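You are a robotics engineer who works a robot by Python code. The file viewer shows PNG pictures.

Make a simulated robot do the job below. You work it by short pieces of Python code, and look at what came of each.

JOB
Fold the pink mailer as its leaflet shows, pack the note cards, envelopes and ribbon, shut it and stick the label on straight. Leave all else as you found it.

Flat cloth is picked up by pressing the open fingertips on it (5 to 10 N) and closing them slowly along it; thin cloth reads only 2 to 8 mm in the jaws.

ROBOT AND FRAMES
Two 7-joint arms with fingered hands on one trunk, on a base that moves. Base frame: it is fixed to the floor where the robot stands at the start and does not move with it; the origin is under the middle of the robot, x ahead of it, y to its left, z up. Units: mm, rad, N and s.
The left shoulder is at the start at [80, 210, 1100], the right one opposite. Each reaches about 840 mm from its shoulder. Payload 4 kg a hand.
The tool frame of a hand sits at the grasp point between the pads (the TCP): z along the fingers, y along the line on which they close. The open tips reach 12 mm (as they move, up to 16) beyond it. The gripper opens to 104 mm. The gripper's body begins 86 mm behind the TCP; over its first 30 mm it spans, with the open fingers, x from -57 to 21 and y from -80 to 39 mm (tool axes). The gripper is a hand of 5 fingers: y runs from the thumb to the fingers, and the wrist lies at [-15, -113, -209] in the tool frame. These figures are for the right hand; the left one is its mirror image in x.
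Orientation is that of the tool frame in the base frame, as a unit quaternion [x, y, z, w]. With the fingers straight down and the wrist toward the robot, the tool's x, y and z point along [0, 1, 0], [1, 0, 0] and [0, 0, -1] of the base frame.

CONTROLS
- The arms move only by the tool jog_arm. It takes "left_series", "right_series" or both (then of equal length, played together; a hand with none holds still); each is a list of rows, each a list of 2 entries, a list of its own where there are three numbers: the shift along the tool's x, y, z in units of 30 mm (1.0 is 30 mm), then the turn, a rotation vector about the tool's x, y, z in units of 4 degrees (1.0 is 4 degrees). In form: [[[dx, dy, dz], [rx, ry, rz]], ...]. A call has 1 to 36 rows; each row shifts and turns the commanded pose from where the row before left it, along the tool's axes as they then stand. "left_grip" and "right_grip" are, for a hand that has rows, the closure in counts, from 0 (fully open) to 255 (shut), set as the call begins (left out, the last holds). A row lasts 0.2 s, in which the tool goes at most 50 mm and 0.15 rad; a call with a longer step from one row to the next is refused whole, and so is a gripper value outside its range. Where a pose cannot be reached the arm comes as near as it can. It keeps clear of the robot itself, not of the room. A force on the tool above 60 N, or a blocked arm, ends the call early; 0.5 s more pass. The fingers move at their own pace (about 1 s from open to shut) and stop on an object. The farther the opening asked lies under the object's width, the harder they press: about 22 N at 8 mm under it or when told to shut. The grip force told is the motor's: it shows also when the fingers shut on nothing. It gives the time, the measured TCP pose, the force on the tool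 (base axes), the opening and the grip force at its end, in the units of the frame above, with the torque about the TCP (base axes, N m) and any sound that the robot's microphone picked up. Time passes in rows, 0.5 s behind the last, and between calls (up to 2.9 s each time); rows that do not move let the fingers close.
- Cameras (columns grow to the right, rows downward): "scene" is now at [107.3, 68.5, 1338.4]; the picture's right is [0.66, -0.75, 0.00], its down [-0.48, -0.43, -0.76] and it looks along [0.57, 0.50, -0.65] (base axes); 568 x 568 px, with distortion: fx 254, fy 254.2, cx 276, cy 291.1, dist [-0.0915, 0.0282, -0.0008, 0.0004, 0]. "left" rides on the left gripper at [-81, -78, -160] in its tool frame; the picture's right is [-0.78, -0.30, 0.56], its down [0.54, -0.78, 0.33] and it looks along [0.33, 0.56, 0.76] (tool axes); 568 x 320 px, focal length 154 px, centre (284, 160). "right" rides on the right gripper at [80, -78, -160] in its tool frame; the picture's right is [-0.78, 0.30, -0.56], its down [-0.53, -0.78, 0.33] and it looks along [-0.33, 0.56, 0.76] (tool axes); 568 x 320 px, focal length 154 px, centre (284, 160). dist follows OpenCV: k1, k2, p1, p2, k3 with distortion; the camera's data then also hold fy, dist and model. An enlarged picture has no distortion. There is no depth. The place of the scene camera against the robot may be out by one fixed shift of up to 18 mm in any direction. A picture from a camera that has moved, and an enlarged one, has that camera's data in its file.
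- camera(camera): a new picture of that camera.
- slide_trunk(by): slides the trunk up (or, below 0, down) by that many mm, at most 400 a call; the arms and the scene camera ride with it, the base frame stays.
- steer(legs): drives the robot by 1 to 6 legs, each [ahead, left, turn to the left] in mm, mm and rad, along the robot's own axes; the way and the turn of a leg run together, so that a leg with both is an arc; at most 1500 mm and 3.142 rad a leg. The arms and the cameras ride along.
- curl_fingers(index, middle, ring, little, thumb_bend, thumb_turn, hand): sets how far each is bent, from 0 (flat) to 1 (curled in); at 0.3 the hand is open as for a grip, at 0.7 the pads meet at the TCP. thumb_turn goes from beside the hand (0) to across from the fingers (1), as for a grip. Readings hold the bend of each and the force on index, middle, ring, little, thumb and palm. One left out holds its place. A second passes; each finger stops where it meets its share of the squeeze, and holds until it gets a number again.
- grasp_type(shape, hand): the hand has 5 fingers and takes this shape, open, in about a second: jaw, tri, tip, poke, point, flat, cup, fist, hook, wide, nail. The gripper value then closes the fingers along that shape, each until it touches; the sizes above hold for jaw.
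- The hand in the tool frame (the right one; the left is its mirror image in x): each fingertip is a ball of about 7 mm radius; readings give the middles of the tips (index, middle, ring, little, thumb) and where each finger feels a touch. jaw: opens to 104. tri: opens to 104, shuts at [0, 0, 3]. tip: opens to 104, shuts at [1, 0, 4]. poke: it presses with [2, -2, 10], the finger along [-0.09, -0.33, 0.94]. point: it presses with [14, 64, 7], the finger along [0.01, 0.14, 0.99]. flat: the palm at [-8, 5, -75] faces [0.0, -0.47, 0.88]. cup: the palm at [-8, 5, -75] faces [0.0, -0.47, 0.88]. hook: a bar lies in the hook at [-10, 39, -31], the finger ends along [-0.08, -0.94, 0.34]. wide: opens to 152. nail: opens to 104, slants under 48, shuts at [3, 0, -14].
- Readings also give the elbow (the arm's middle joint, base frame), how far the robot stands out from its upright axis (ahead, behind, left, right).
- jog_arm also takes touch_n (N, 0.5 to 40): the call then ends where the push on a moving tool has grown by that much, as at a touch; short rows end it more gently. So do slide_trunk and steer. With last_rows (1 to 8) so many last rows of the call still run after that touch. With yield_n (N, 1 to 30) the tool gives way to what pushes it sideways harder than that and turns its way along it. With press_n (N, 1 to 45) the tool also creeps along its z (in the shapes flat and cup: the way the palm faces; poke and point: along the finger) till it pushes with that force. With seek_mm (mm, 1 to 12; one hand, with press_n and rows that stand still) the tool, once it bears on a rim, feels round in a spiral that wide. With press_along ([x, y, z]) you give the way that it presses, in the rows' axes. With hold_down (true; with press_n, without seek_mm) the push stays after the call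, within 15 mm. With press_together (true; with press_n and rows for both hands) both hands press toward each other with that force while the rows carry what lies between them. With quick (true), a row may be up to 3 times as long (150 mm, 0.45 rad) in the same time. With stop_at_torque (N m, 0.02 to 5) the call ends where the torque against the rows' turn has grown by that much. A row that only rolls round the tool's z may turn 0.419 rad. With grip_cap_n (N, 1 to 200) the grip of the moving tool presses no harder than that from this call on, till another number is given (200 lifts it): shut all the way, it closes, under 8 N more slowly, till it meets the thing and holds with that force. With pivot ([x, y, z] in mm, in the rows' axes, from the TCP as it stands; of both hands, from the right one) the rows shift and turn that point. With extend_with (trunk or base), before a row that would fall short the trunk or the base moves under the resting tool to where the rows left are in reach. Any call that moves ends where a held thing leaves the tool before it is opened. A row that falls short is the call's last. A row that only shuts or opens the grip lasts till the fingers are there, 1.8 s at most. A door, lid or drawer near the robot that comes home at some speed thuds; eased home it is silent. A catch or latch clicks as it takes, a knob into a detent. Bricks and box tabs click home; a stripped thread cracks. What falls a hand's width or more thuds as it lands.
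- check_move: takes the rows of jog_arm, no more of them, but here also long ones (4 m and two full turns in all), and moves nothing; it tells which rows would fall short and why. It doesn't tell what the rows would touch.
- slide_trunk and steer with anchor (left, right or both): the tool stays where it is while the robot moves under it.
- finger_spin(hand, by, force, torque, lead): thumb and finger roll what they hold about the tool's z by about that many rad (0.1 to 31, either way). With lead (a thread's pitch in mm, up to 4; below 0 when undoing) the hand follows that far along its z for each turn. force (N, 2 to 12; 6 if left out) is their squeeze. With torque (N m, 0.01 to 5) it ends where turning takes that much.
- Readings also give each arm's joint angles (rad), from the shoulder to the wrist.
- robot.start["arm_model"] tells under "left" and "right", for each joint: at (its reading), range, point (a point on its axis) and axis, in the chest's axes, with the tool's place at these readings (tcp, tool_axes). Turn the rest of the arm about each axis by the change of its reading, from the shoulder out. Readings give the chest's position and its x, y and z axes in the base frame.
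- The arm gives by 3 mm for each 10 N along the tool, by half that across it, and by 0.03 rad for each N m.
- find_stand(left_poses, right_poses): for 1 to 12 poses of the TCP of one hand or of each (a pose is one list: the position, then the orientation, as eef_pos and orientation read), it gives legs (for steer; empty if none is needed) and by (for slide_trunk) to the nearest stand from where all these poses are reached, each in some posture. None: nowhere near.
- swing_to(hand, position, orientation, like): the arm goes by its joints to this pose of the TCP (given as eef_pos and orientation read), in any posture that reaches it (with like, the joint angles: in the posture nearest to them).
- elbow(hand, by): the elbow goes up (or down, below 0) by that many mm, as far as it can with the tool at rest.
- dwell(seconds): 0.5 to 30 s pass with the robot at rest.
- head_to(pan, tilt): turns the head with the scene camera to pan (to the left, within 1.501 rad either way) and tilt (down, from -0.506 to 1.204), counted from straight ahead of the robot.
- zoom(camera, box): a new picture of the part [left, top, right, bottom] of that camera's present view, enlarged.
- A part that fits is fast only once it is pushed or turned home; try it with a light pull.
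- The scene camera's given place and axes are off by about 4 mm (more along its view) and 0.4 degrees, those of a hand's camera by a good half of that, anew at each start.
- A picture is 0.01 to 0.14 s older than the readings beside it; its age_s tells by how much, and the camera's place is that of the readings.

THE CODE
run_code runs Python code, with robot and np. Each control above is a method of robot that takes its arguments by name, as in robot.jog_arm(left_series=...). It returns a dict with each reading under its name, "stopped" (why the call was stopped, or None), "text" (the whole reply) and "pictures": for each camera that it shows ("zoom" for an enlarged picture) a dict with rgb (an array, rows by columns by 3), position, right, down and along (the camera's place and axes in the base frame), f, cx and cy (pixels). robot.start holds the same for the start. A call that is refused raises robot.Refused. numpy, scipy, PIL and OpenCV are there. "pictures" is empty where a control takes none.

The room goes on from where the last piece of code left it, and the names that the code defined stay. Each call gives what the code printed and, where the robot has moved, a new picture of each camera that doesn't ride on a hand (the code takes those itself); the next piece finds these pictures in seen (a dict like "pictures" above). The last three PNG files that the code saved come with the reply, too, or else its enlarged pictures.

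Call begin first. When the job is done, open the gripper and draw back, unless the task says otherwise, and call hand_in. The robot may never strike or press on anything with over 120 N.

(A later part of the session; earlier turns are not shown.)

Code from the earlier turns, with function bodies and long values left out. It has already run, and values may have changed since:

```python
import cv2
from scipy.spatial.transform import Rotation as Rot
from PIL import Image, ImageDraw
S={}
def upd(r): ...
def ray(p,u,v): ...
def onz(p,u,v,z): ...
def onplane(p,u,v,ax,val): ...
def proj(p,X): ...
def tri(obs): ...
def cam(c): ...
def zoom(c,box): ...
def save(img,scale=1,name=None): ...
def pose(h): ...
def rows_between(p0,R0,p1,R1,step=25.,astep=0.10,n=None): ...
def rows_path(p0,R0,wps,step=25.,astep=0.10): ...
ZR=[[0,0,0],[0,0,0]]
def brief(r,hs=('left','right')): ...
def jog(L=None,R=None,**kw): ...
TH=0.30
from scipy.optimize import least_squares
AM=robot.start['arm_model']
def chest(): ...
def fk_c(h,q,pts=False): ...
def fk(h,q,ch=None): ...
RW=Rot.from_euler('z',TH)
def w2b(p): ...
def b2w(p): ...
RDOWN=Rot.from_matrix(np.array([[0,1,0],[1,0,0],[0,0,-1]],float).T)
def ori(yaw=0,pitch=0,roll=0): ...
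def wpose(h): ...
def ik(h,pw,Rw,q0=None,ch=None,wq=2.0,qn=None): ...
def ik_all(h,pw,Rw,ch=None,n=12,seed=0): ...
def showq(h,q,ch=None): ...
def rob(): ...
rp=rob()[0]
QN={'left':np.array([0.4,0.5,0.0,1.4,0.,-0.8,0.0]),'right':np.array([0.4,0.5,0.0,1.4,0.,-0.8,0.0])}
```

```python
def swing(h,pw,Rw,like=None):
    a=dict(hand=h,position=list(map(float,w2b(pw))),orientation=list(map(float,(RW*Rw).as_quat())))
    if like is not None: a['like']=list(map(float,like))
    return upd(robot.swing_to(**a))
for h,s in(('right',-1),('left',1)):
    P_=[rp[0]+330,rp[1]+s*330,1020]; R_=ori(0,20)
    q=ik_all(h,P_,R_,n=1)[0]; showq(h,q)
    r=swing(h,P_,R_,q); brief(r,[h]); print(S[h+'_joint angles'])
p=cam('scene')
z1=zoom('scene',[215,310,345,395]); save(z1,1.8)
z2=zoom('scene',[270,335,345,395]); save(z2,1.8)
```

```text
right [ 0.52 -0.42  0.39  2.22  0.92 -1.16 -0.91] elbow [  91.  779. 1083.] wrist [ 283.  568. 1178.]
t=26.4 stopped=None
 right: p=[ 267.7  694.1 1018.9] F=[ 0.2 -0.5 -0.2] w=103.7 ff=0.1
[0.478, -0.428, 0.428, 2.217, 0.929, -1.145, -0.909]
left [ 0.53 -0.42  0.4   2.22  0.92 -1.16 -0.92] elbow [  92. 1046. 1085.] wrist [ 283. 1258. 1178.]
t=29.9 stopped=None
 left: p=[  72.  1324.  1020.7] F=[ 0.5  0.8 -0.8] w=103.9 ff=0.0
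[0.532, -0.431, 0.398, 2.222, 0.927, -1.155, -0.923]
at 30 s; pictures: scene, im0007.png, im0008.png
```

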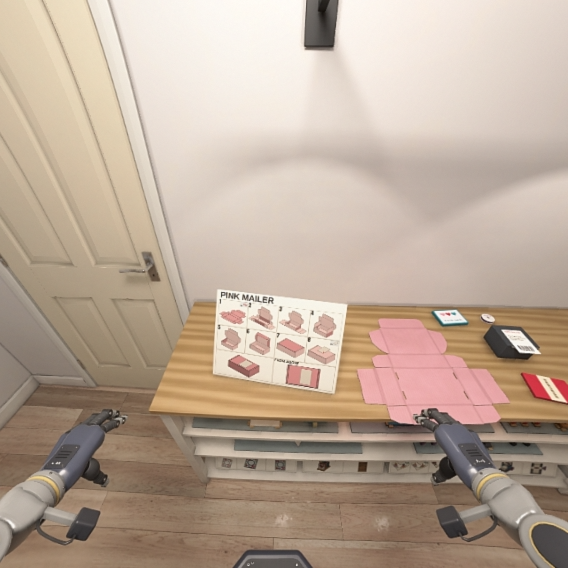

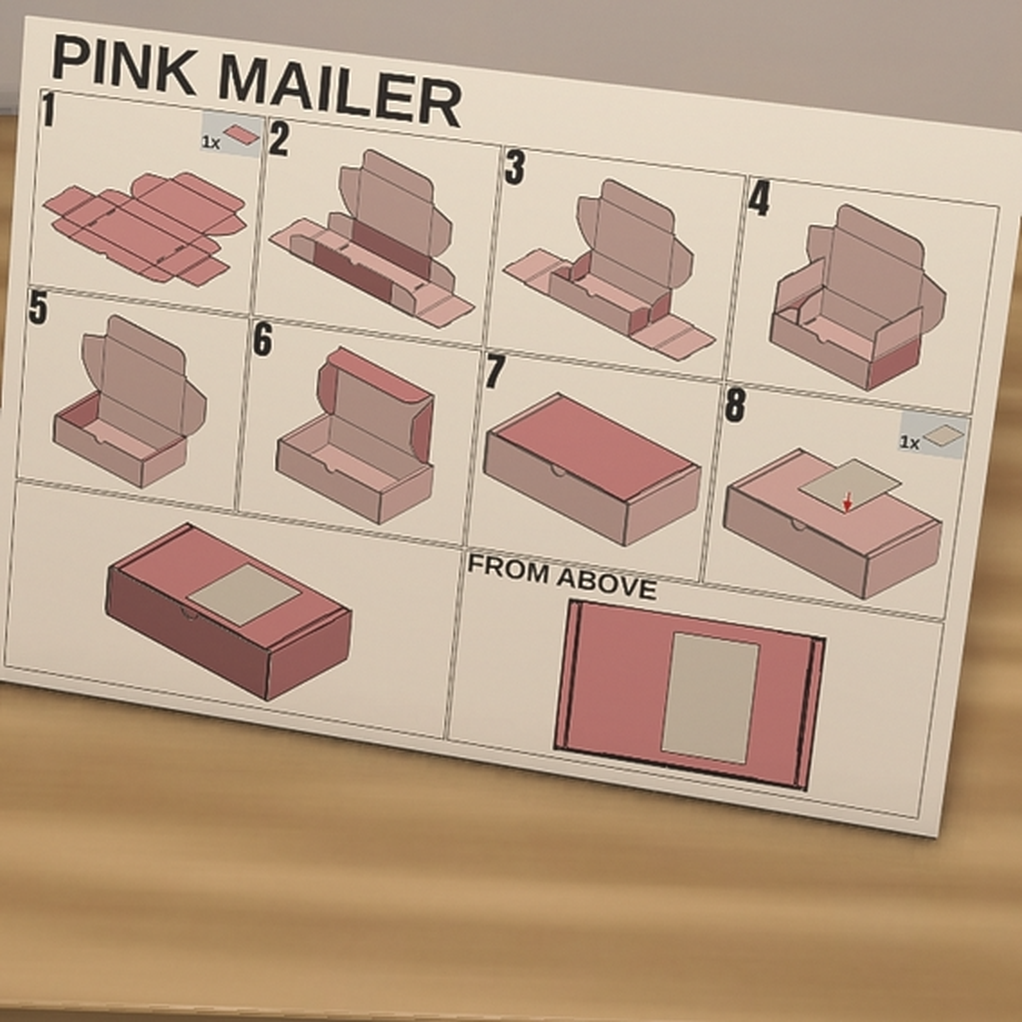

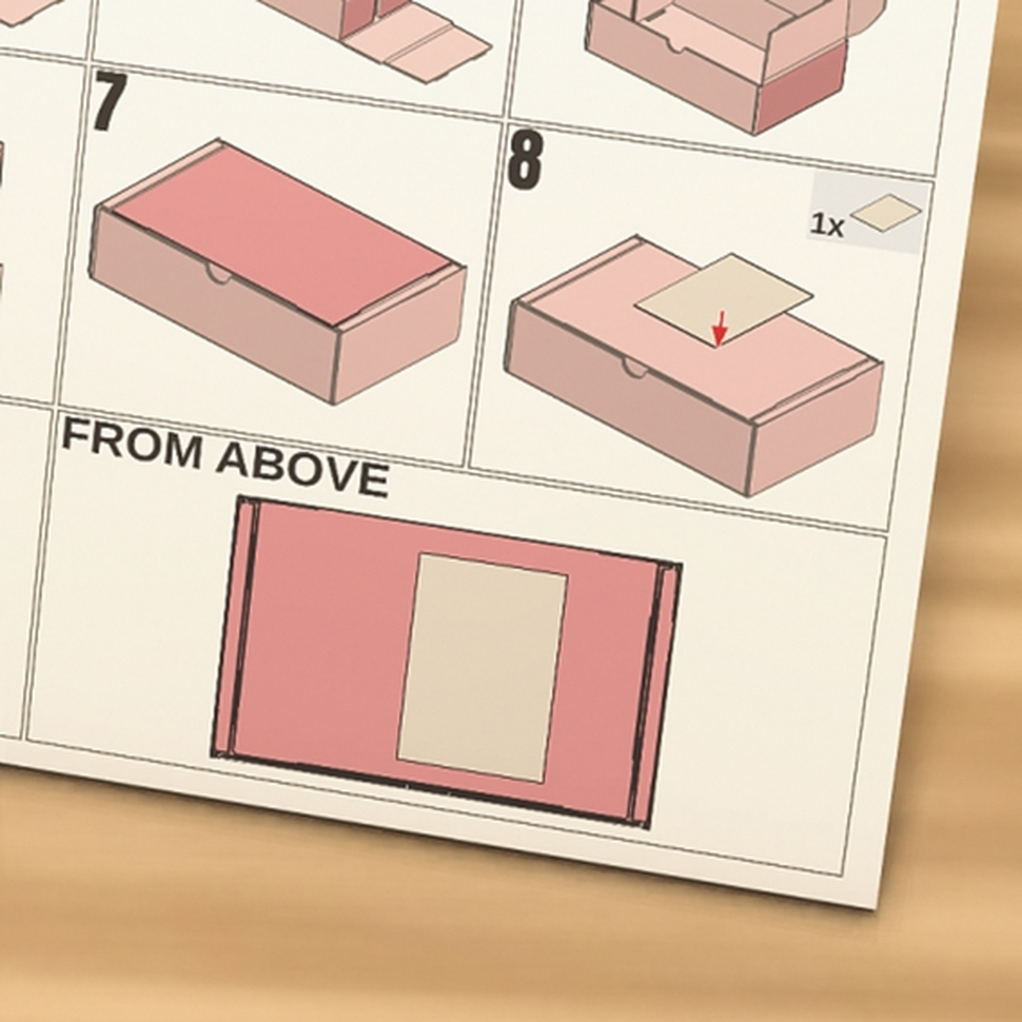

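```python
def drive_to(X,Y,th=0.0,**kw):
    rp,h=rob(); d=Rot.from_euler('z',-h).apply([X-rp[0],Y-rp[1],0])
    r=upd(robot.steer(legs=[[float(d[0]),float(d[1]),float(th-h)]],**kw)); print('robot',rob(),r['stopped']); return r
pleaf=z2
drive_to(131,340); drive_to(190,340)
r=upd(robot.head_to(pan=0.0,tilt=1.0))
p=cam('scene'); save(p,1.8)
```

```text
robot (array([137.25, 332.7 ]), 0.01100000000000001) None
robot (array([189.3 , 338.89]), 0.008000000000000007) None
at 36 s; pictures: scene, im0009.png
```

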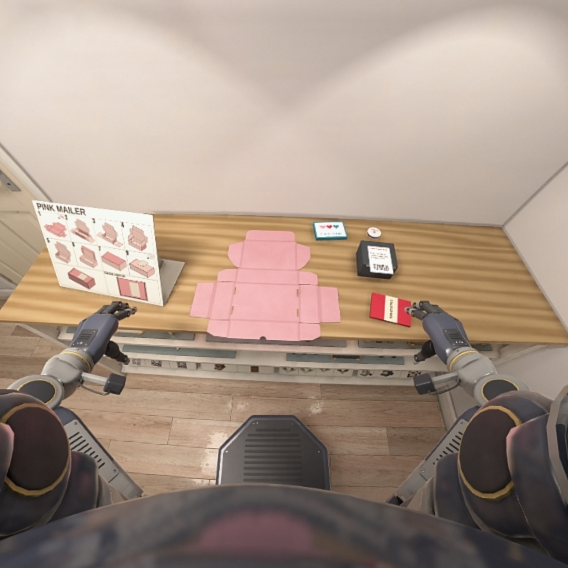

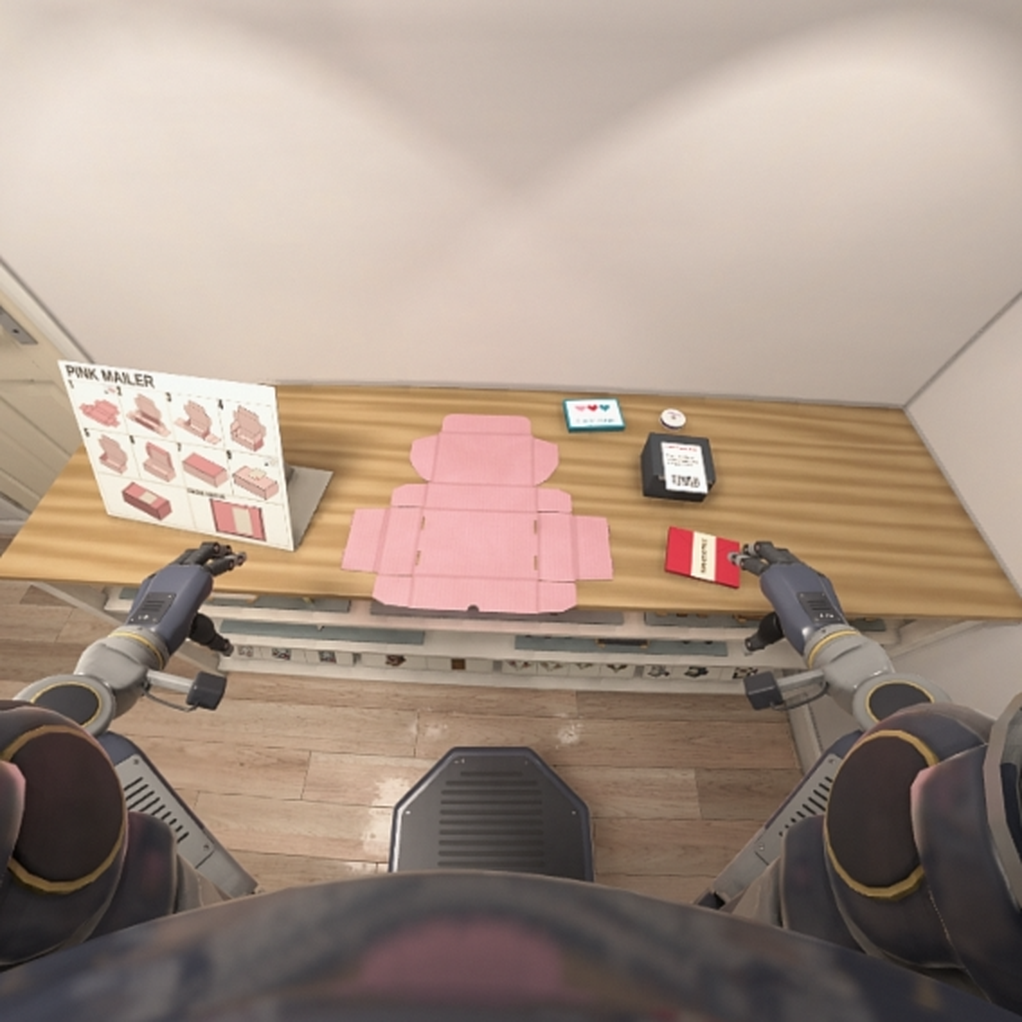

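```python
def ortho(ps,X0,X1,Y0,Y1,z,sc=2.0,grid=50,name=None,ret=False):
    if isinstance(ps,dict): ps=[ps]
    H=int((X1-X0)*sc);Wd=int((Y1-Y0)*sc)
    Xs=X1-(np.arange(H)+.5)/sc; Ys=Y1-(np.arange(Wd)+.5)/sc
    G=np.stack(np.broadcast_arrays(Xs[:,None],Ys[None,:],z),-1).reshape(-1,3)
    out=np.zeros((H,Wd,3),np.uint8)
    for p in ps:
        uv=proj(p,w2b(G)).reshape(H,Wd,2).astype(np.float32)
        im=cv2.remap(np.ascontiguousarray(p['rgb']),uv[...,0],uv[...,1],cv2.INTER_CUBIC)
        ok=(uv[...,0]>1)&(uv[...,0]<p['rgb'].shape[1]-2)&(uv[...,1]>1)&(uv[...,1]<p['rgb'].shape[0]-2)
        out[ok]=im[ok]
    if ret: return out
    im=Image.fromarray(out); d=ImageDraw.Draw(im,'RGBA')
    if grid:
        for X in np.arange(np.ceil(X0/grid)*grid,X1,grid):
            v=(X1-X)*sc; d.line([(0,v),(Wd,v)],fill=(0,0,255,50)); d.text((2,v),f'{X:.0f}',fill=(0,0,160,255))
        for Y in np.arange(np.ceil(Y0/grid)*grid,Y1,grid):
            u=(Y1-Y)*sc; d.line([(u,0),(u,H)],fill=(0,0,255,50)); d.text((u+2,2),f'{Y:.0f}',fill=(0,0,160,255))
    return save(np.array(im),name=name)
zb=zoom('scene',[180,205,350,375])
zs=[zoom('scene',b) for b in ([185,255,280,350],[255,255,350,350],[220,220,315,315])]
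zi=zoom('scene',[305,210,425,330])
ortho([p,zb]+zs,540,1080,80,660,840,1.8)
save(zi,1.8); save(zb,1.8)
print(b2w(p['position']))
```

```text
[ 301.35  341.08 1561.7 ]
at 36 s; pictures: im0010.png, im0011.png, im0012.png
```

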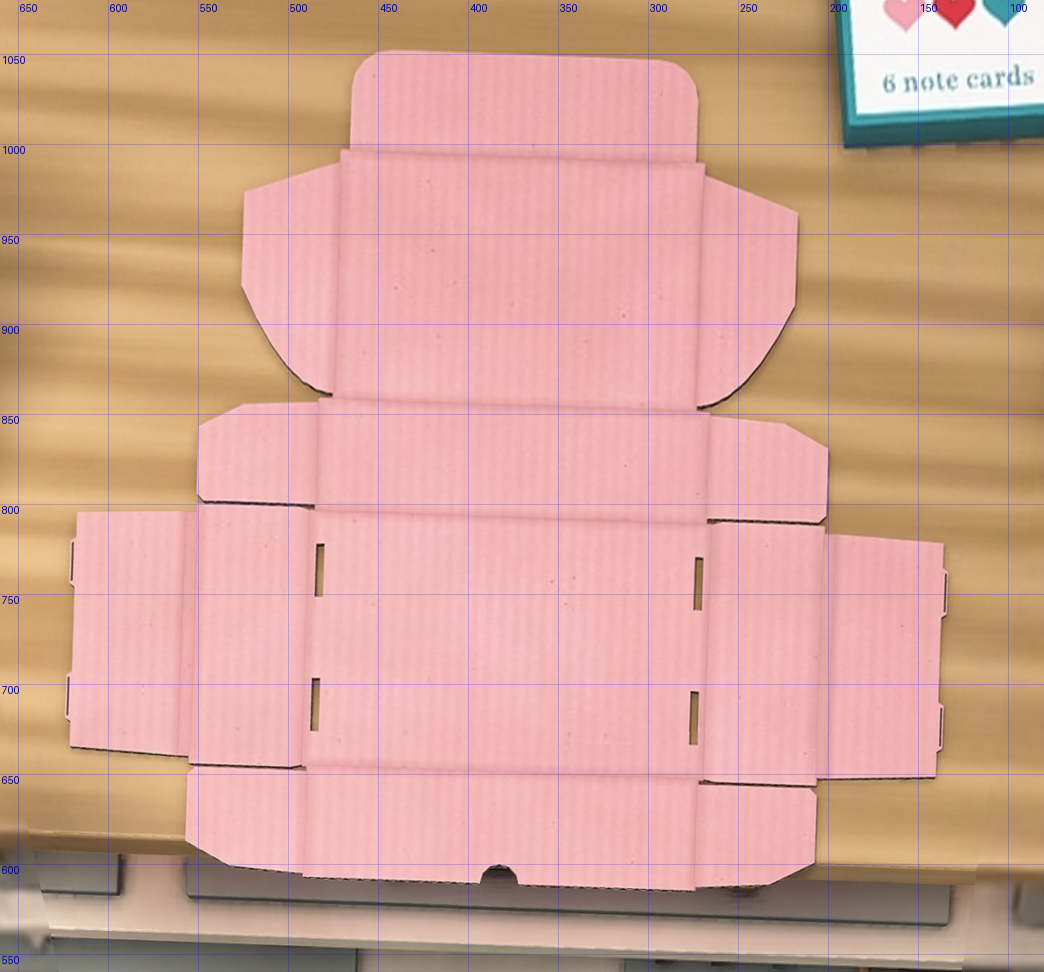

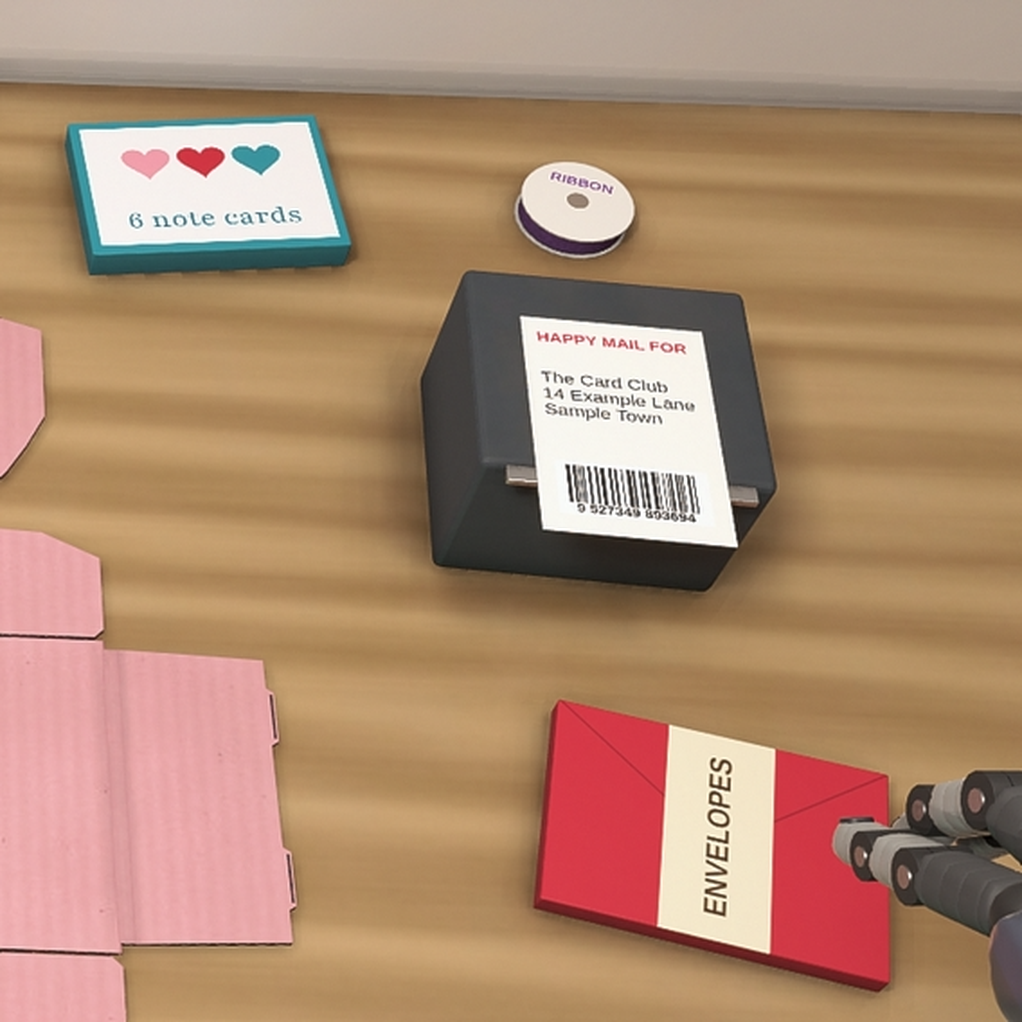

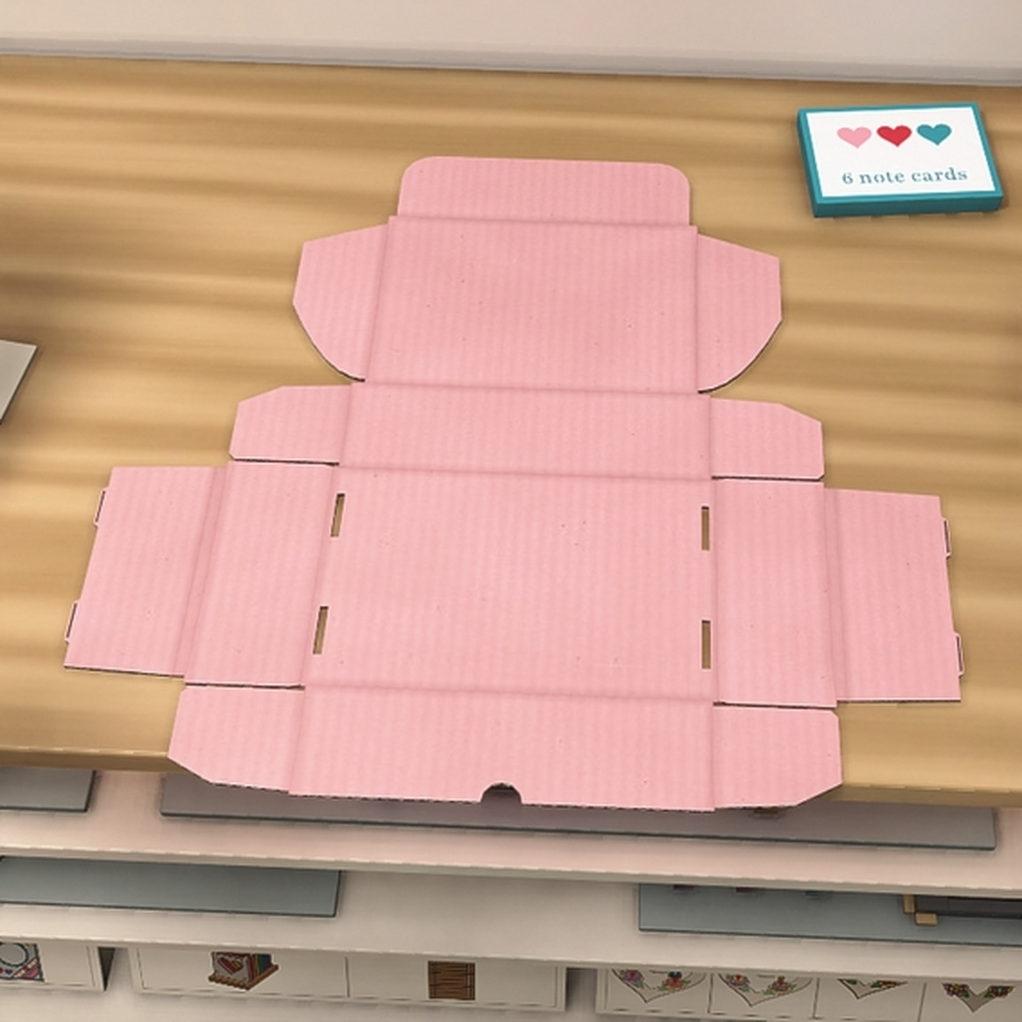

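```python
TH=0.267; RW=Rot.from_euler('z',TH)
def wrows(h,wps,step=25.,astep=0.10,start=None):
    p0,R0=start if start is not None else wpose(h)
    return rows_path(np.array(p0,float),R0,[(np.array(p,float),R) for p,R in wps],step,astep)
def wF(h): return b2w(S[h+'_contact_force'])
def tips(h):
    p,R=wpose(h); return p+R.apply(np.array(S[h+'_fingertips'],float))
def st(*hs):
    for h in hs or('left','right'):
        p,R=wpose(h)
        print(f" {h}: p={p.round(1)} z={R.apply([0,0,1])} y={R.apply([0,1,0])} F={wF(h).round(1)} w={S[h+'_gripper_width']} q={np.array(S[h+'_joint angles'])} ff={S[h+'_finger forces']}")
def extra(r):
    t=r['text']; keep=[l for l in t.split('\n') if not any(l.startswith(k) for k in('left_','right_','t:','trunk travel','robot x','stands out','chest ','head pan'))]
    if keep: print('  >>',' | '.join(keep))
def run_rows(L=None,R=None,check=True,**kw):
    n=max(len(L or []),len(R or []))
    if L is not None: L=L+[ZR]*(n-len(L))
    if R is not None: R=R+[ZR]*(n-len(R))
    for i in range(0,n,36):
        a={}
        if L is not None: a['left_series']=L[i:i+36]
        if R is not None: a['right_series']=R[i:i+36]
        if check:
            c=robot.check_move(**a)['text']
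            if not c.startswith('every row is in reach'): raise RuntimeError(c)
        r=upd(robot.jog_arm(**a,**kw)); extra(r)
        if r['stopped']: break
    return r
def move(h,*wps,step=25.,astep=0.10,start=None,**kw):
    rows=wrows(h,wps,step,astep,start)
    return run_rows(**{('L' if h=='left' else 'R'):rows},**kw)
def move2(wl,wr,step=25.,astep=0.10,**kw):
    return run_rows(L=wrows('left',wl,step,astep),R=wrows('right',wr,step,astep),**kw)
print(rob()); st()
ortho([p,zb]+zs,540,1080,80,700,840,1.0)
def look_box(c,Pw,pad=10,pic=None):
    pic=pic or cam(c); uv=proj(pic,w2b(Pw)); H,Wd=pic['rgb'].shape[:2]
    lo=uv.min(0)-pad; hi=uv.max(0)+pad
    lo=np.maximum(lo,0); hi=np.minimum(hi,[Wd,H])
    return zoom(c,[lo[0],lo[1],hi[0],hi[1]])
CAL=[('scene',q) for q in [zb]+zs]
move2([([640,540,1000],ori(0,20))],[([640,180,1000],ori(0,20))]); st()
pl=cam('left');pr=cam('right'); save(np.vstack([pl['rgb'],pr['rgb']]),1.6)
```

```text
(array([177.8 , 344.91]), 0.04099999999999998)
 left: p=[ 494.8  690.2 1019.2] z=[ 0.34  0.02 -0.94] y=[0.94 0.04 0.34] F=[-0.2 -0.4  0. ] w=103.9 q=[ 0.53 -0.43  0.4   2.22  0.92 -1.15 -0.92] ff=[0.0, 0.1, 0.0, 0.1, 0.0, 0.0]
 right: p=[ 524.9   29.1 1019.9] z=[ 0.34  0.01 -0.94] y=[0.94 0.04 0.34] F=[-0.6 -0.3  0.2] w=103.7 q=[ 0.5  -0.42  0.41  2.21  0.93 -1.15 -0.92] ff=[0.0, 0.0, 0.1, 0.0, 0.1, 0.0]
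  >> left joints allow a turn about the tool's z of: [4.887, -1.571] | right joints allow a turn about the tool's z of: [1.396, -5.061]
 left: p=[641.3 537.7 999.9] z=[ 0.35  0.   -0.94] y=[ 0.94 -0.    0.35] F=[-0.1  0.4  0. ] w=103.9 q=[ 0.38 -0.2  -0.39  2.02 -0.01 -0.84 -0.08] ff=[0.1, 0.0, 0.0, 0.0, 0.0, 0.0]
 right: p=[639.4 181.7 997.5] z=[ 0.34 -0.   -0.94] y=[0.94 0.   0.34] F=[ 0.7 -0.2  0. ] w=103.7 q=[ 0.44 -0.28 -0.44  2.06 -0.11 -0.81 -0.02] ff=[0.0, 0.0, 0.0, 0.0, 0.0, 0.0]
at 39 s; pictures: scene, im0013.png, im0014.png
```

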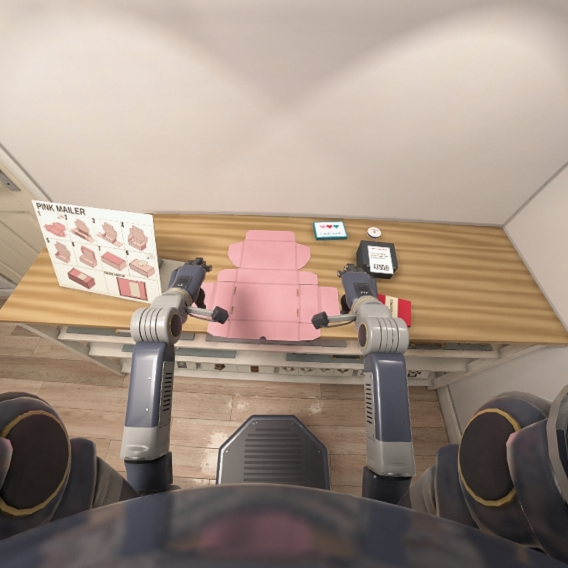

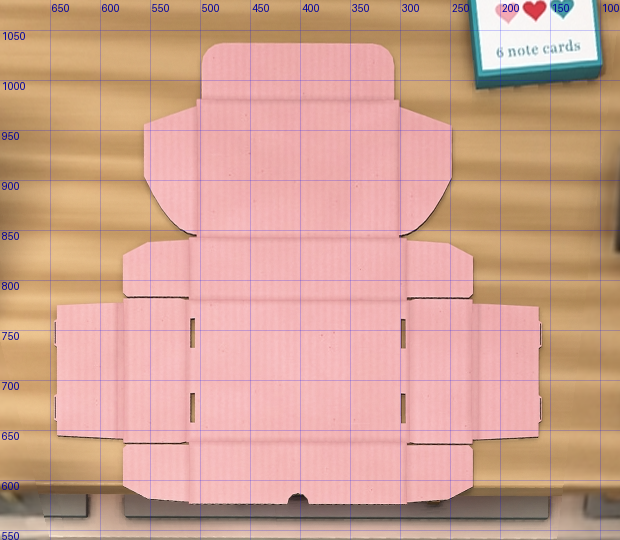

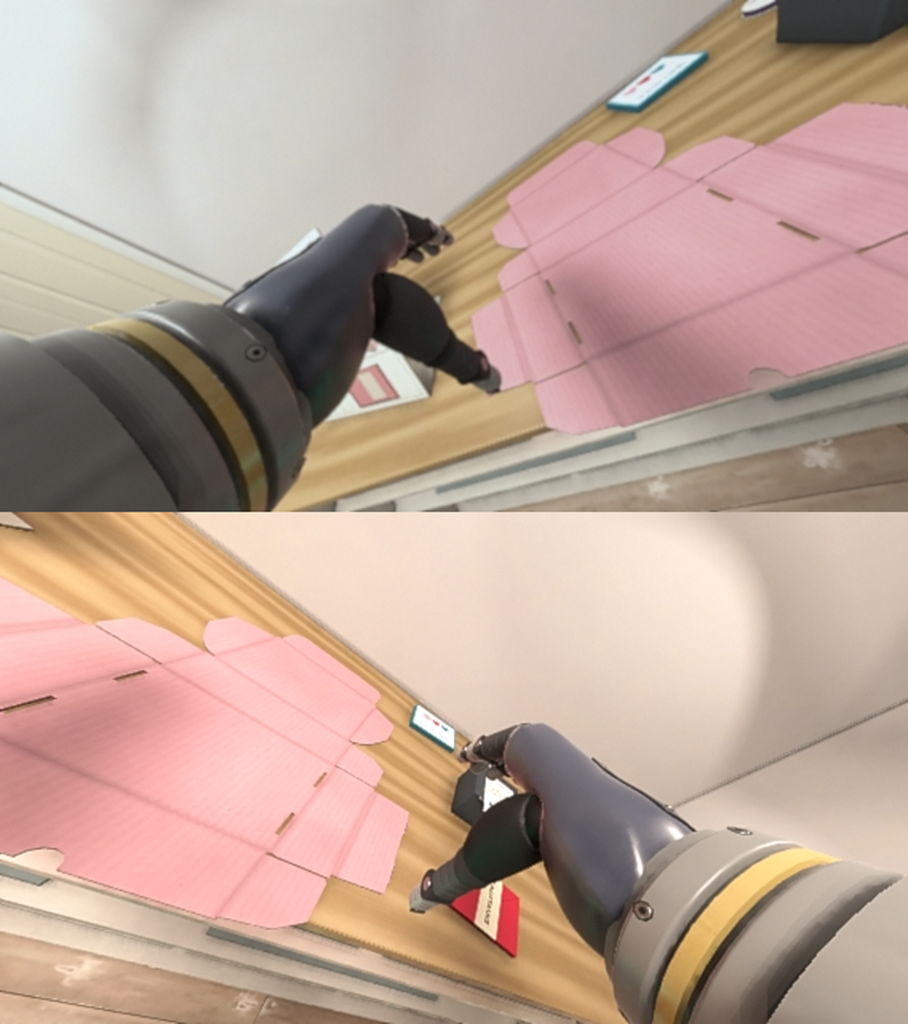

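```python
robot_pics=[]
def grab(h):
    pic=cam(h); CAL.append((h,pic)); return pic
CAL+= [('left',pl),('right',pr)]
poses=[((660,140,1030),(0,0,0)),((700,120,1000),(25,10,10)),((640,100,1060),(-15,-5,10)),((720,180,1050),(45,10,0)),((660,170,980),(10,5,-10))]
ims=[]
for (x,dy,z),(yw,pt,rl) in poses:
    move2([([x,402+dy,z],ori(-yw,pt,-rl))],[([x,402-dy,z],ori(yw,pt,rl))])
    upd(robot.dwell(seconds=0.5))
    a=grab('left');b=grab('right'); ims.append(np.hstack([a['rgb'],b['rgb']]))
save(np.vstack(ims),0.8); st()
```

```text
>> left joints allow a turn about the tool's z of: [3.665, -3.316] | right joints allow a turn about the tool's z of: [0.873, -3.84]
  >> left joints allow a turn about the tool's z of: [2.793, -2.094] | right joints allow a turn about the tool's z of: [3.665, -3.142]
  >> left joints allow a turn about the tool's z of: [3.84, -0.524] | right joints allow a turn about the tool's z of: [0.349, -4.189]
  >> left joints allow a turn about the tool's z of: [2.443, -4.189] | right joints allow a turn about the tool's z of: [4.014, -2.793]
  >> left joints allow a turn about the tool's z of: [3.665, -3.491] | right joints allow a turn about the tool's z of: [1.396, -3.84]
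 left: p=[660.  572.3 980.5] z=[ 0.12  0.15 -0.98] y=[ 0.98 -0.19  0.09] F=[-0.1 -0.4 -0.6] w=103.9 q=[ 0.45  0.08 -0.45  1.88  0.05 -1.2  -0.27] ff=[0.0, 0.0, 0.1, 0.1, 0.0, 0.0]
 right: p=[658.5 229.9 980.5] z=[ 0.12 -0.16 -0.98] y=[0.98 0.19 0.09] F=[-0.2 -0.3  0.1] w=103.7 q=[ 0.41  0.09 -0.74  1.88 -0.23 -1.25  0.14] ff=[0.1, 0.0, 0.0, 0.0, 0.1, 0.1]
at 51 s; pictures: scene, im0015.png
```

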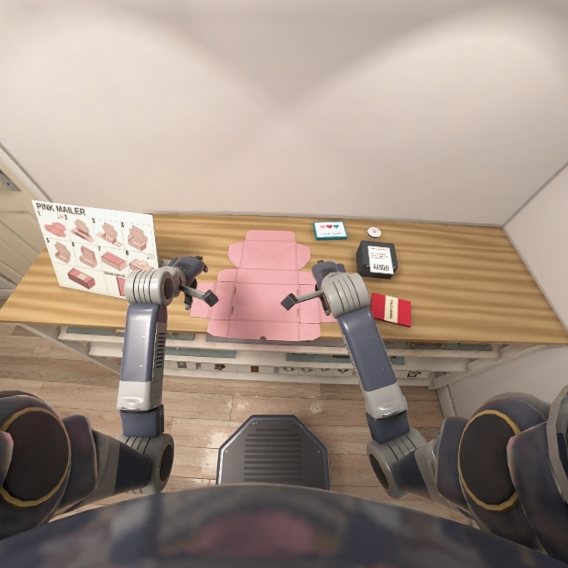

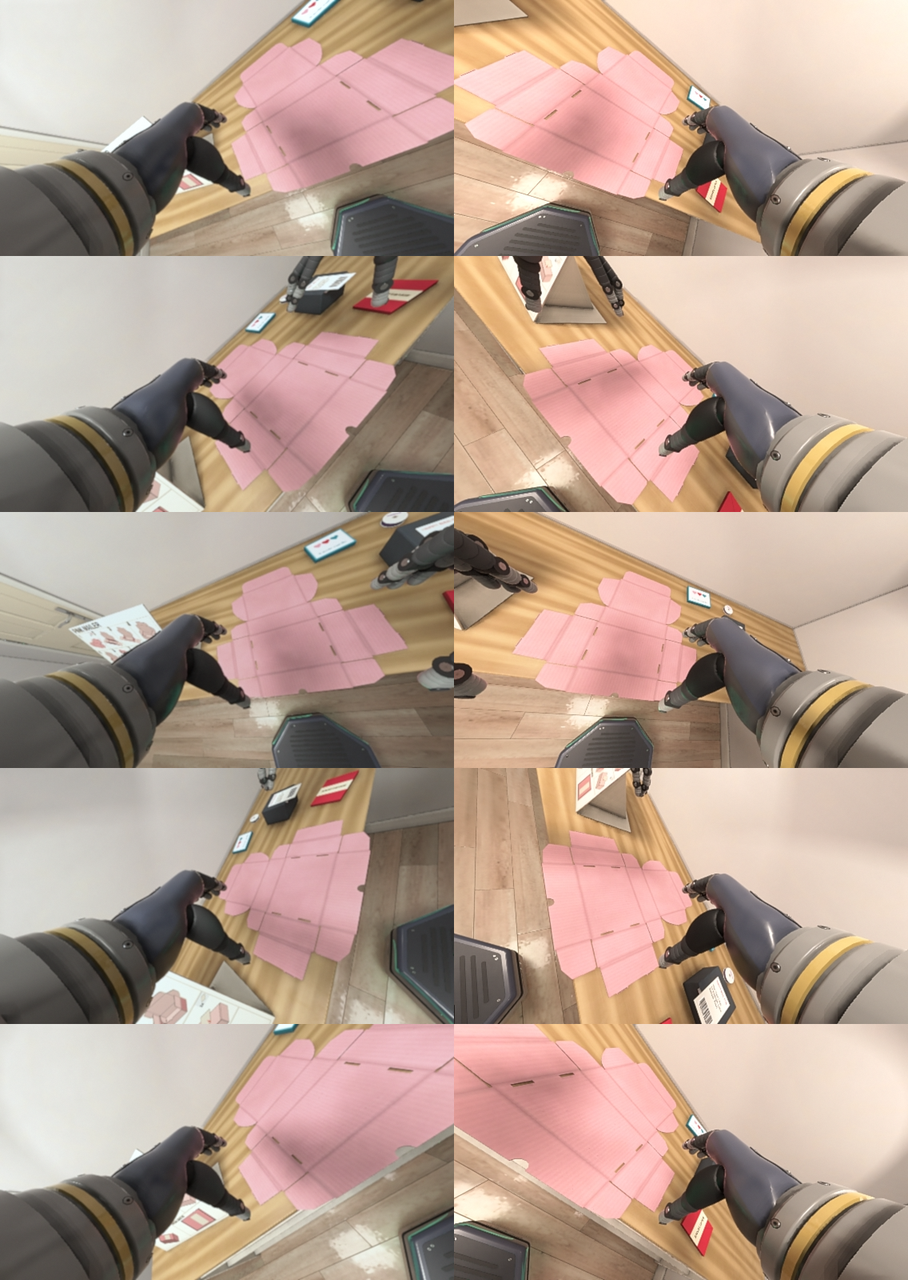

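```python
X0,X1,Y0,Y1,SC=540,1090,120,700,2.0
def pinkness(im):
    f=im.astype(np.float32)+1
    return np.clip((f[...,2]/f[...,1]-0.75)/0.3,0,1)*np.clip((f[...,0]/f[...,1]-1.05)/0.1,0,1)
def oimg(pic): return ortho([pic],X0,X1,Y0,Y1,840,SC,ret=True)
ref=oimg(zb); refp=pinkness(ref)
g=cv2.GaussianBlur(refp,(0,0),2)
feats=cv2.goodFeaturesToTrack(g,60,0.03,30,blockSize=15)[:,0]
def o2w(u,v): return np.array([X1-(v+.5)/SC,Y1-(u+.5)/SC,840])
feats=np.array([f for f in feats if 150<o2w(*f)[1]<660 and 570<o2w(*f)[0]<1045 and not(o2w(*f)[0]>980 and o2w(*f)[1]<250)]).astype(int)
OBS=[]
for ci,(c,pic) in enumerate(CAL):
    o=oimg(pic); op=cv2.GaussianBlur(pinkness(o),(0,0),2)
    n=0
    for fi,(u,v) in enumerate(feats):
        r_=28;s_=44
        if min(u,v)<r_+s_ or u+r_+s_>=g.shape[1] or v+r_+s_>=g.shape[0]: continue
        T=g[v-r_:v+r_+1,u-r_:u+r_+1]; I=op[v-r_-s_:v+r_+s_+1,u-r_-s_:u+r_+s_+1]
        m=cv2.matchTemplate(I,T,cv2.TM_CCOEFF_NORMED); _,mx,_,(a,b)=cv2.minMaxLoc(m)
        uu,vv=u+a-s_,v+b-s_
        if mx>0.9 and 0<a<2*s_ and 0<b<2*s_ and o[vv-r_:vv+r_,uu-r_:uu+r_].sum(2).min()>0:
            uv=proj(pic,w2b(o2w(uu,vv)))[0]; OBS.append((ci,fi,uv,o2w(uu,vv)-o2w(u,v))); n+=1
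    d=np.array([o_[3] for o_ in OBS if o_[0]==ci])
    print(ci,c,n,np.median(d,0) if n else None, d.std(0) if n else None)
print(len(feats))
im=ref.copy()
for u,v in feats: cv2.circle(im,(int(u),int(v)),5,(0,0,255),1)
save(im,0.7)
```

```text
0 scene 40 [0. 0. 0.] [6.19 7.29 0.  ]
1 scene 16 [0. 0. 0.] [6.46 5.72 0.  ]
2 scene 20 [ 0.   -0.25  0.  ] [4.   7.44 0.  ]
3 scene 14 [0. 0. 0.] [0.13 0.13 0.  ]
4 left 27 [ -4. -11.   0.] [9.49 8.95 0.  ]
5 right 23 [ -8.5 -11.5   0. ] [11.29  4.91  0.  ]
6 left 33 [  0.  -10.5   0. ] [6.77 8.93 0.  ]
7 right 29 [ -4.5 -10.5   0. ] [9.51 9.2  0.  ]
8 left 33 [ -1. -10.   0.] [3.63 6.58 0.  ]
9 right 33 [ -3. -12.   0.] [10.62 10.49  0.  ]
10 left 29 [  3.5 -11.5   0. ] [2.76 8.73 0.  ]
11 right 33 [-3.5 -9.5  0. ] [ 7.79 10.26  0.  ]
12 left 31 [-1.5 -9.   0. ] [3.34 7.88 0.  ]
13 right 31 [ -3.5 -13.5   0. ] [10.03  7.89  0.  ]
14 left 27 [ -3.  -10.5   0. ] [ 7.13 10.04  0.  ]
15 right 28 [-6.25 -9.25  0.  ] [11.76  7.51  0.  ]
44
at 51 s; pictures: im0016.png
```

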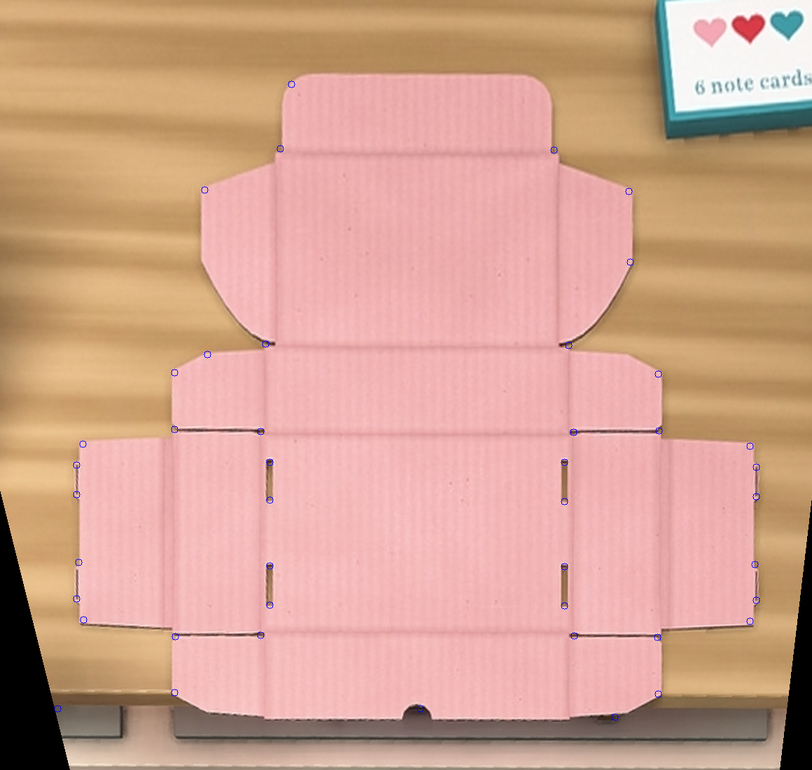

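```python
CORR={'scene':np.zeros(6),'left':np.zeros(6),'right':np.zeros(6)}
def fix(pic,c,v=None):
    """correct a full picture (or zoom, with pic['base'] axes)"""
    v=CORR[c] if v is None else v
    q=dict(pic); A=np.array([pic['right'],pic['down'],pic['along']],float).T
    B=pic.get('baseA',A)
    dR=B@cv2.Rodrigues(np.array(v[3:6],float))[0]@np.linalg.inv(B)
    q['position']=np.array(pic['position'])+B@v[:3]
    q['right'],q['down'],q['along']=(dR@A).T
    return q
print([np.abs(np.array(zb[k])-np.array(p[k])).max() for k in('right','down','along','position')], zb['f'],zb['cx'],zb['cy'])
```

```text
[np.float64(0.0), np.float64(0.0), np.float64(0.0), np.float64(0.0)] 830.1 321.3 287.2
at 51 s; pictures: none, as the robot has not moved
```

```python
from scipy.sparse import lil_matrix
good=[]
for ci in range(len(CAL)):
    O=[o for o in OBS if o[0]==ci]; med=np.median([o[3] for o in O],0)
    good+=[o for o in O if np.linalg.norm(o[3]-med)<(8 if CAL[ci][0]!='scene' else 1.5)]
names=['scene','left','right']; NF=len(feats); NP=len(CAL)
F0=np.array([o2w(u,v)[:2] for u,v in feats])
byc={ci:[o for o in good if o[0]==ci] for ci in range(NP)}
def unpack(x): return x[:18].reshape(3,6),x[18],x[19:19+2*NF].reshape(NF,2),x[19+2*NF:].reshape(NP,6)
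sc6=np.array([1,1,1,.001,.001,.001])
def resid(x):
    C,z,Fp,N=unpack(x); out=[]
    for ci,(c,pic) in enumerate(CAL):
        O=byc[ci]; k=names.index(c)
        q=fix(pic,c,(C[k]+(N[ci] if c!='scene' else N[0]*0))*sc6)
        P=np.c_[Fp[[o[1] for o in O]],np.full(len(O),z)]
        e=(proj(q,w2b(P))-np.array([o[2] for o in O]))/(0.5)
        out.append(e.ravel())
    out.append((C/np.array([[12,12,12,7,7,7],[2.5,2.5,2.5,4,4,4],[2.5,2.5,2.5,4,4,4]])).ravel())
    out.append((N/np.array([.7,.7,.7,2,2,2])).ravel()); out.append((Fp-F0).ravel()/100)
    return np.concatenate(out)
x0=np.r_[np.zeros(18),840,F0.ravel(),np.zeros(6*NP)]
sol=least_squares(resid,x0,loss='soft_l1',max_nfev=30)
C,zB,Fp,N=unpack(sol.x); print(C,zB,np.median(np.abs(sol.fun)),np.median(Fp-F0,0)); print(N[4:].std(0))
for k,c in enumerate(names): CORR[c]=C[k]*sc6
_cam,_zoom=cam,zoom
def cam(c):
    return fix(robot.camera(camera=c)['pictures'][c],c)
def zoom(c,box):
    return fix(robot.zoom(camera=c,box=[int(b) for b in box])['pictures']['zoom'],c)
ortho([fix(q,'scene') for q in [zb]+zs],560,1050,140,650,zB,2.0,grid=20)
```

```text
[[11.24  5.88  1.6  -0.7   2.49 -0.37]
 [-0.32  1.91  1.23 -8.29  1.46  1.44]
 [ 1.53 -0.95  0.46 -0.89  0.71 -0.04]] 822.834352748743 0.20148985594204305 [  3.52 -12.17]
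[0.23 0.21 0.24 0.4  0.94 0.74]
at 51 s; pictures: im0017.png
```

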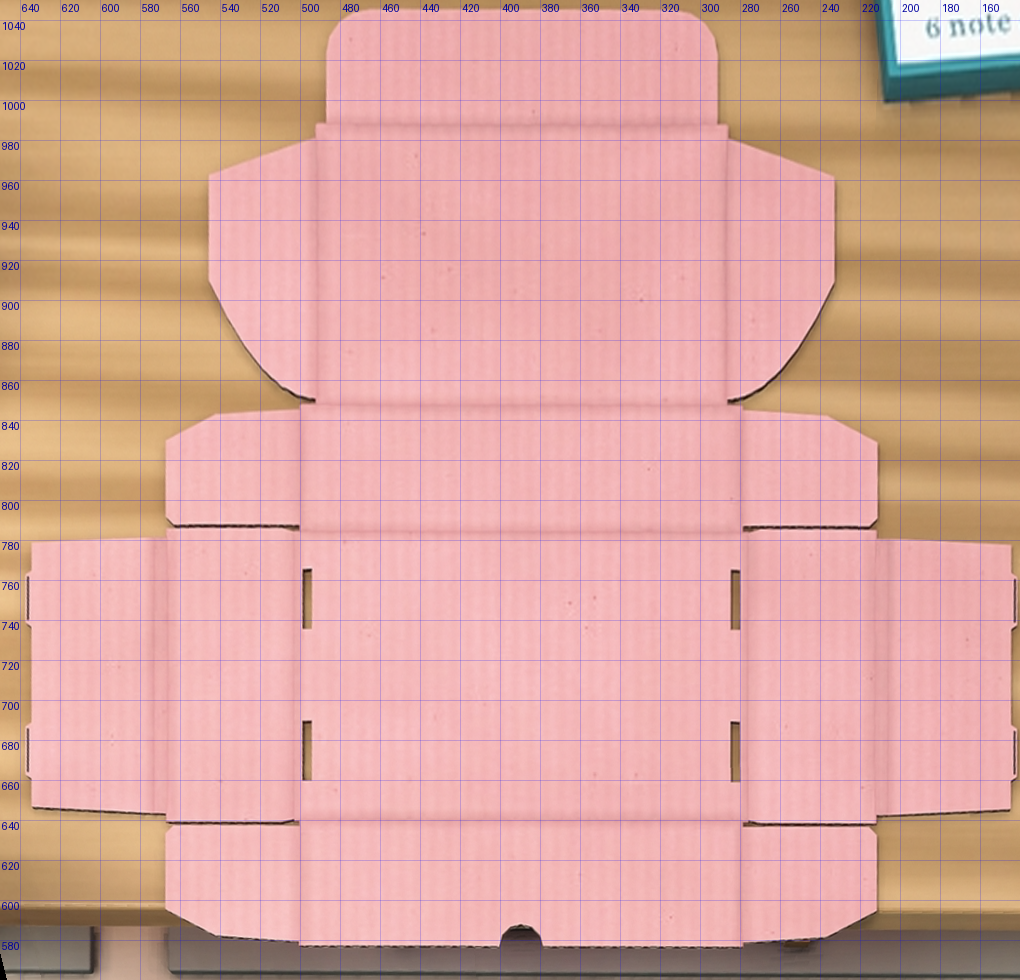

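```python
def frame(z,y):
    z=np.array(z,float);z/=np.linalg.norm(z); y=np.array(y,float); y-=z*(y@z); y/=np.linalg.norm(y)
    return Rot.from_matrix(np.array([np.cross(y,z),y,z]).T)
move('left',([560,640,1000],ori(0,20)))
sp=cam('scene'); cp=b2w(sp['position']); print(cp)
Pt=np.array([560,330,1150.]); xd=(cp-Pt)/np.linalg.norm(cp-Pt)
zd=np.array([0.6,1,0.]); zd-=xd*(zd@xd); Rv=frame(zd,np.cross(zd,xd))
print(ik('right',Pt,Rv))
move('right',([600,230,1100],ori(30,30)),(Pt,Rv)); st('right')
def toolview(h,pic,ax=0,val=0,sc=3.0,ra=(-130,130),rb=(-230,40)):
    p,R=wpose(h); A=np.arange(ra[0],ra[1],1/sc); B=np.arange(rb[0],rb[1],1/sc)
    G=np.zeros((len(B),len(A),3)); G[...,ax]=val; G[...,1-ax]=A[None,:]; G[...,2]=B[:,None]
    uv=proj(pic,w2b(p+R.apply(G.reshape(-1,3)))).reshape(len(B),len(A),2).astype(np.float32)
    im=Image.fromarray(cv2.remap(np.ascontiguousarray(pic['rgb']),uv[...,0],uv[...,1],cv2.INTER_CUBIC)); d=ImageDraw.Draw(im,'RGBA')
    for a in range(-200,200,20):
        d.line([((a-ra[0])*sc,0),((a-ra[0])*sc,im.height)],fill=(255,255,0,60)); d.text(((a-ra[0])*sc+2,2),str(a),fill=(255,255,0,255))
    for b in range(-300,100,20):
        d.line([(0,(b-rb[0])*sc),(im.width,(b-rb[0])*sc)],fill=(255,255,0,60)); d.text((2,(b-rb[0])*sc),str(b),fill=(255,255,0,255))
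    for t in S[h+'_fingertips']:
        u,v=(t[1-ax]-ra[0])*sc,(t[2]-rb[0])*sc; d.ellipse([u-3,v-3,u+3,v+3],outline=(255,0,0,255))
    return np.array(im)
def shape(h,s): 
    r=upd(robot.grasp_type(shape=s,hand=h)); extra(r); return r
def grip(h,c,n=6,**kw):
    return run_rows(**{('L' if h=='left' else 'R'):[ZR]*n},check=False,**{h+'_grip':int(c)},**kw)
def handpic(h):
    p,R=wpose(h); return look_box('scene',p+R.apply([[0,-100,-140],[0,100,-140],[0,100,30],[0,-100,30]]),2)
ims=[]
for s,c in(('jaw',0),('jaw',255),('nail',200),('nail',255),('poke',None),('point',None)):
    shape('right',s)
    if c: grip('right',c)
    ims.append(toolview('right',handpic('right'),sc=2.4,ra=(-100,100),rb=(-150,30))); print(s,c,S['right_fingertips'],S['right_bend'],S['right_gripper_width'])
save(np.vstack([np.hstack(ims[:3]),np.hstack(ims[3:])]))
```

```text
>> left joints allow a turn about the tool's z of: [5.061, -0.349]
[ 286.92  339.47 1556.89]
(array([-0.28, -0.45, -0.03,  1.76, -0.25,  0.79,  1.53]), np.float64(0.05233327818656681), np.float64(0.00020393442020776105))
  >> right joints allow a turn about the tool's z of: [0.698, -2.443]
 right: p=[ 558.6  332.8 1150.3] z=[0.38 0.9  0.23] y=[ 0.74 -0.44  0.51] F=[-0.1  0.3  0.9] w=103.7 q=[ 0.57 -0.56 -0.44  1.77  2.27 -1.01 -1.17] ff=[0.0, 0.0, 0.0, 0.0, 0.0, 0.0]
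jaw 0 [[6.2, 58.0, 3.1], [-11.7, 58.3, 3.8], [-28.0, 59.2, 0.0], [-43.6, 56.3, -19.0], [-0.2, -59.3, 1.6]] [0.3, 0.3, 0.3, 0.3, 0.3, 0.97] 103.7
  >> right joints allow a turn about the tool's z of: [0.698, -2.443]
jaw 255 [[7.4, 3.5, 4.1], [-12.2, 0.7, 2.6], [-27.2, 3.8, -0.2], [-42.4, 5.4, -12.3], [-0.2, 2.2, 0.1]] [0.7, 0.71, 0.71, 0.71, 0.74, 1.0] 0.0
  >> right joints allow a turn about the tool's z of: [0.698, -2.443]
nail 200 [[2.3, 18.4, -13.6], [-8.8, -3.6, -46.7], [-25.1, -6.9, -55.4], [-35.5, -7.5, -61.6], [2.3, -19.4, -14.6]] [0.72, 0.93, 0.95, 0.96, 0.5, 1.0] 22.5
  >> right joints allow a turn about the tool's z of: [0.698, -2.443]
nail 255 [[3.7, 2.8, -13.9], [-8.6, -3.2, -57.1], [-25.3, -6.6, -63.9], [-36.4, -7.3, -69.7], [2.3, -7.4, -14.8]] [0.77, 1.0, 1.0, 1.0, 0.51, 1.0] 0.0
poke None [[2.0, 3.5, 4.5], [-8.9, -4.0, -43.3], [-24.9, -7.0, -52.5], [-38.1, -9.1, -57.5], [10.0, -0.6, -39.5]] [0.7, 0.9, 0.93, 0.93, 1.0, 0.96] 0.0
point None [[13.5, 65.4, -0.8], [-9.5, -7.8, -55.3], [-25.1, -9.3, -58.5], [-37.9, -10.6, -62.2], [18.1, 34.0, -27.8]] [0.27, 0.98, 0.98, 0.96, 0.96, 0.6] 0.0
at 77 s; pictures: scene, im0018.png
```

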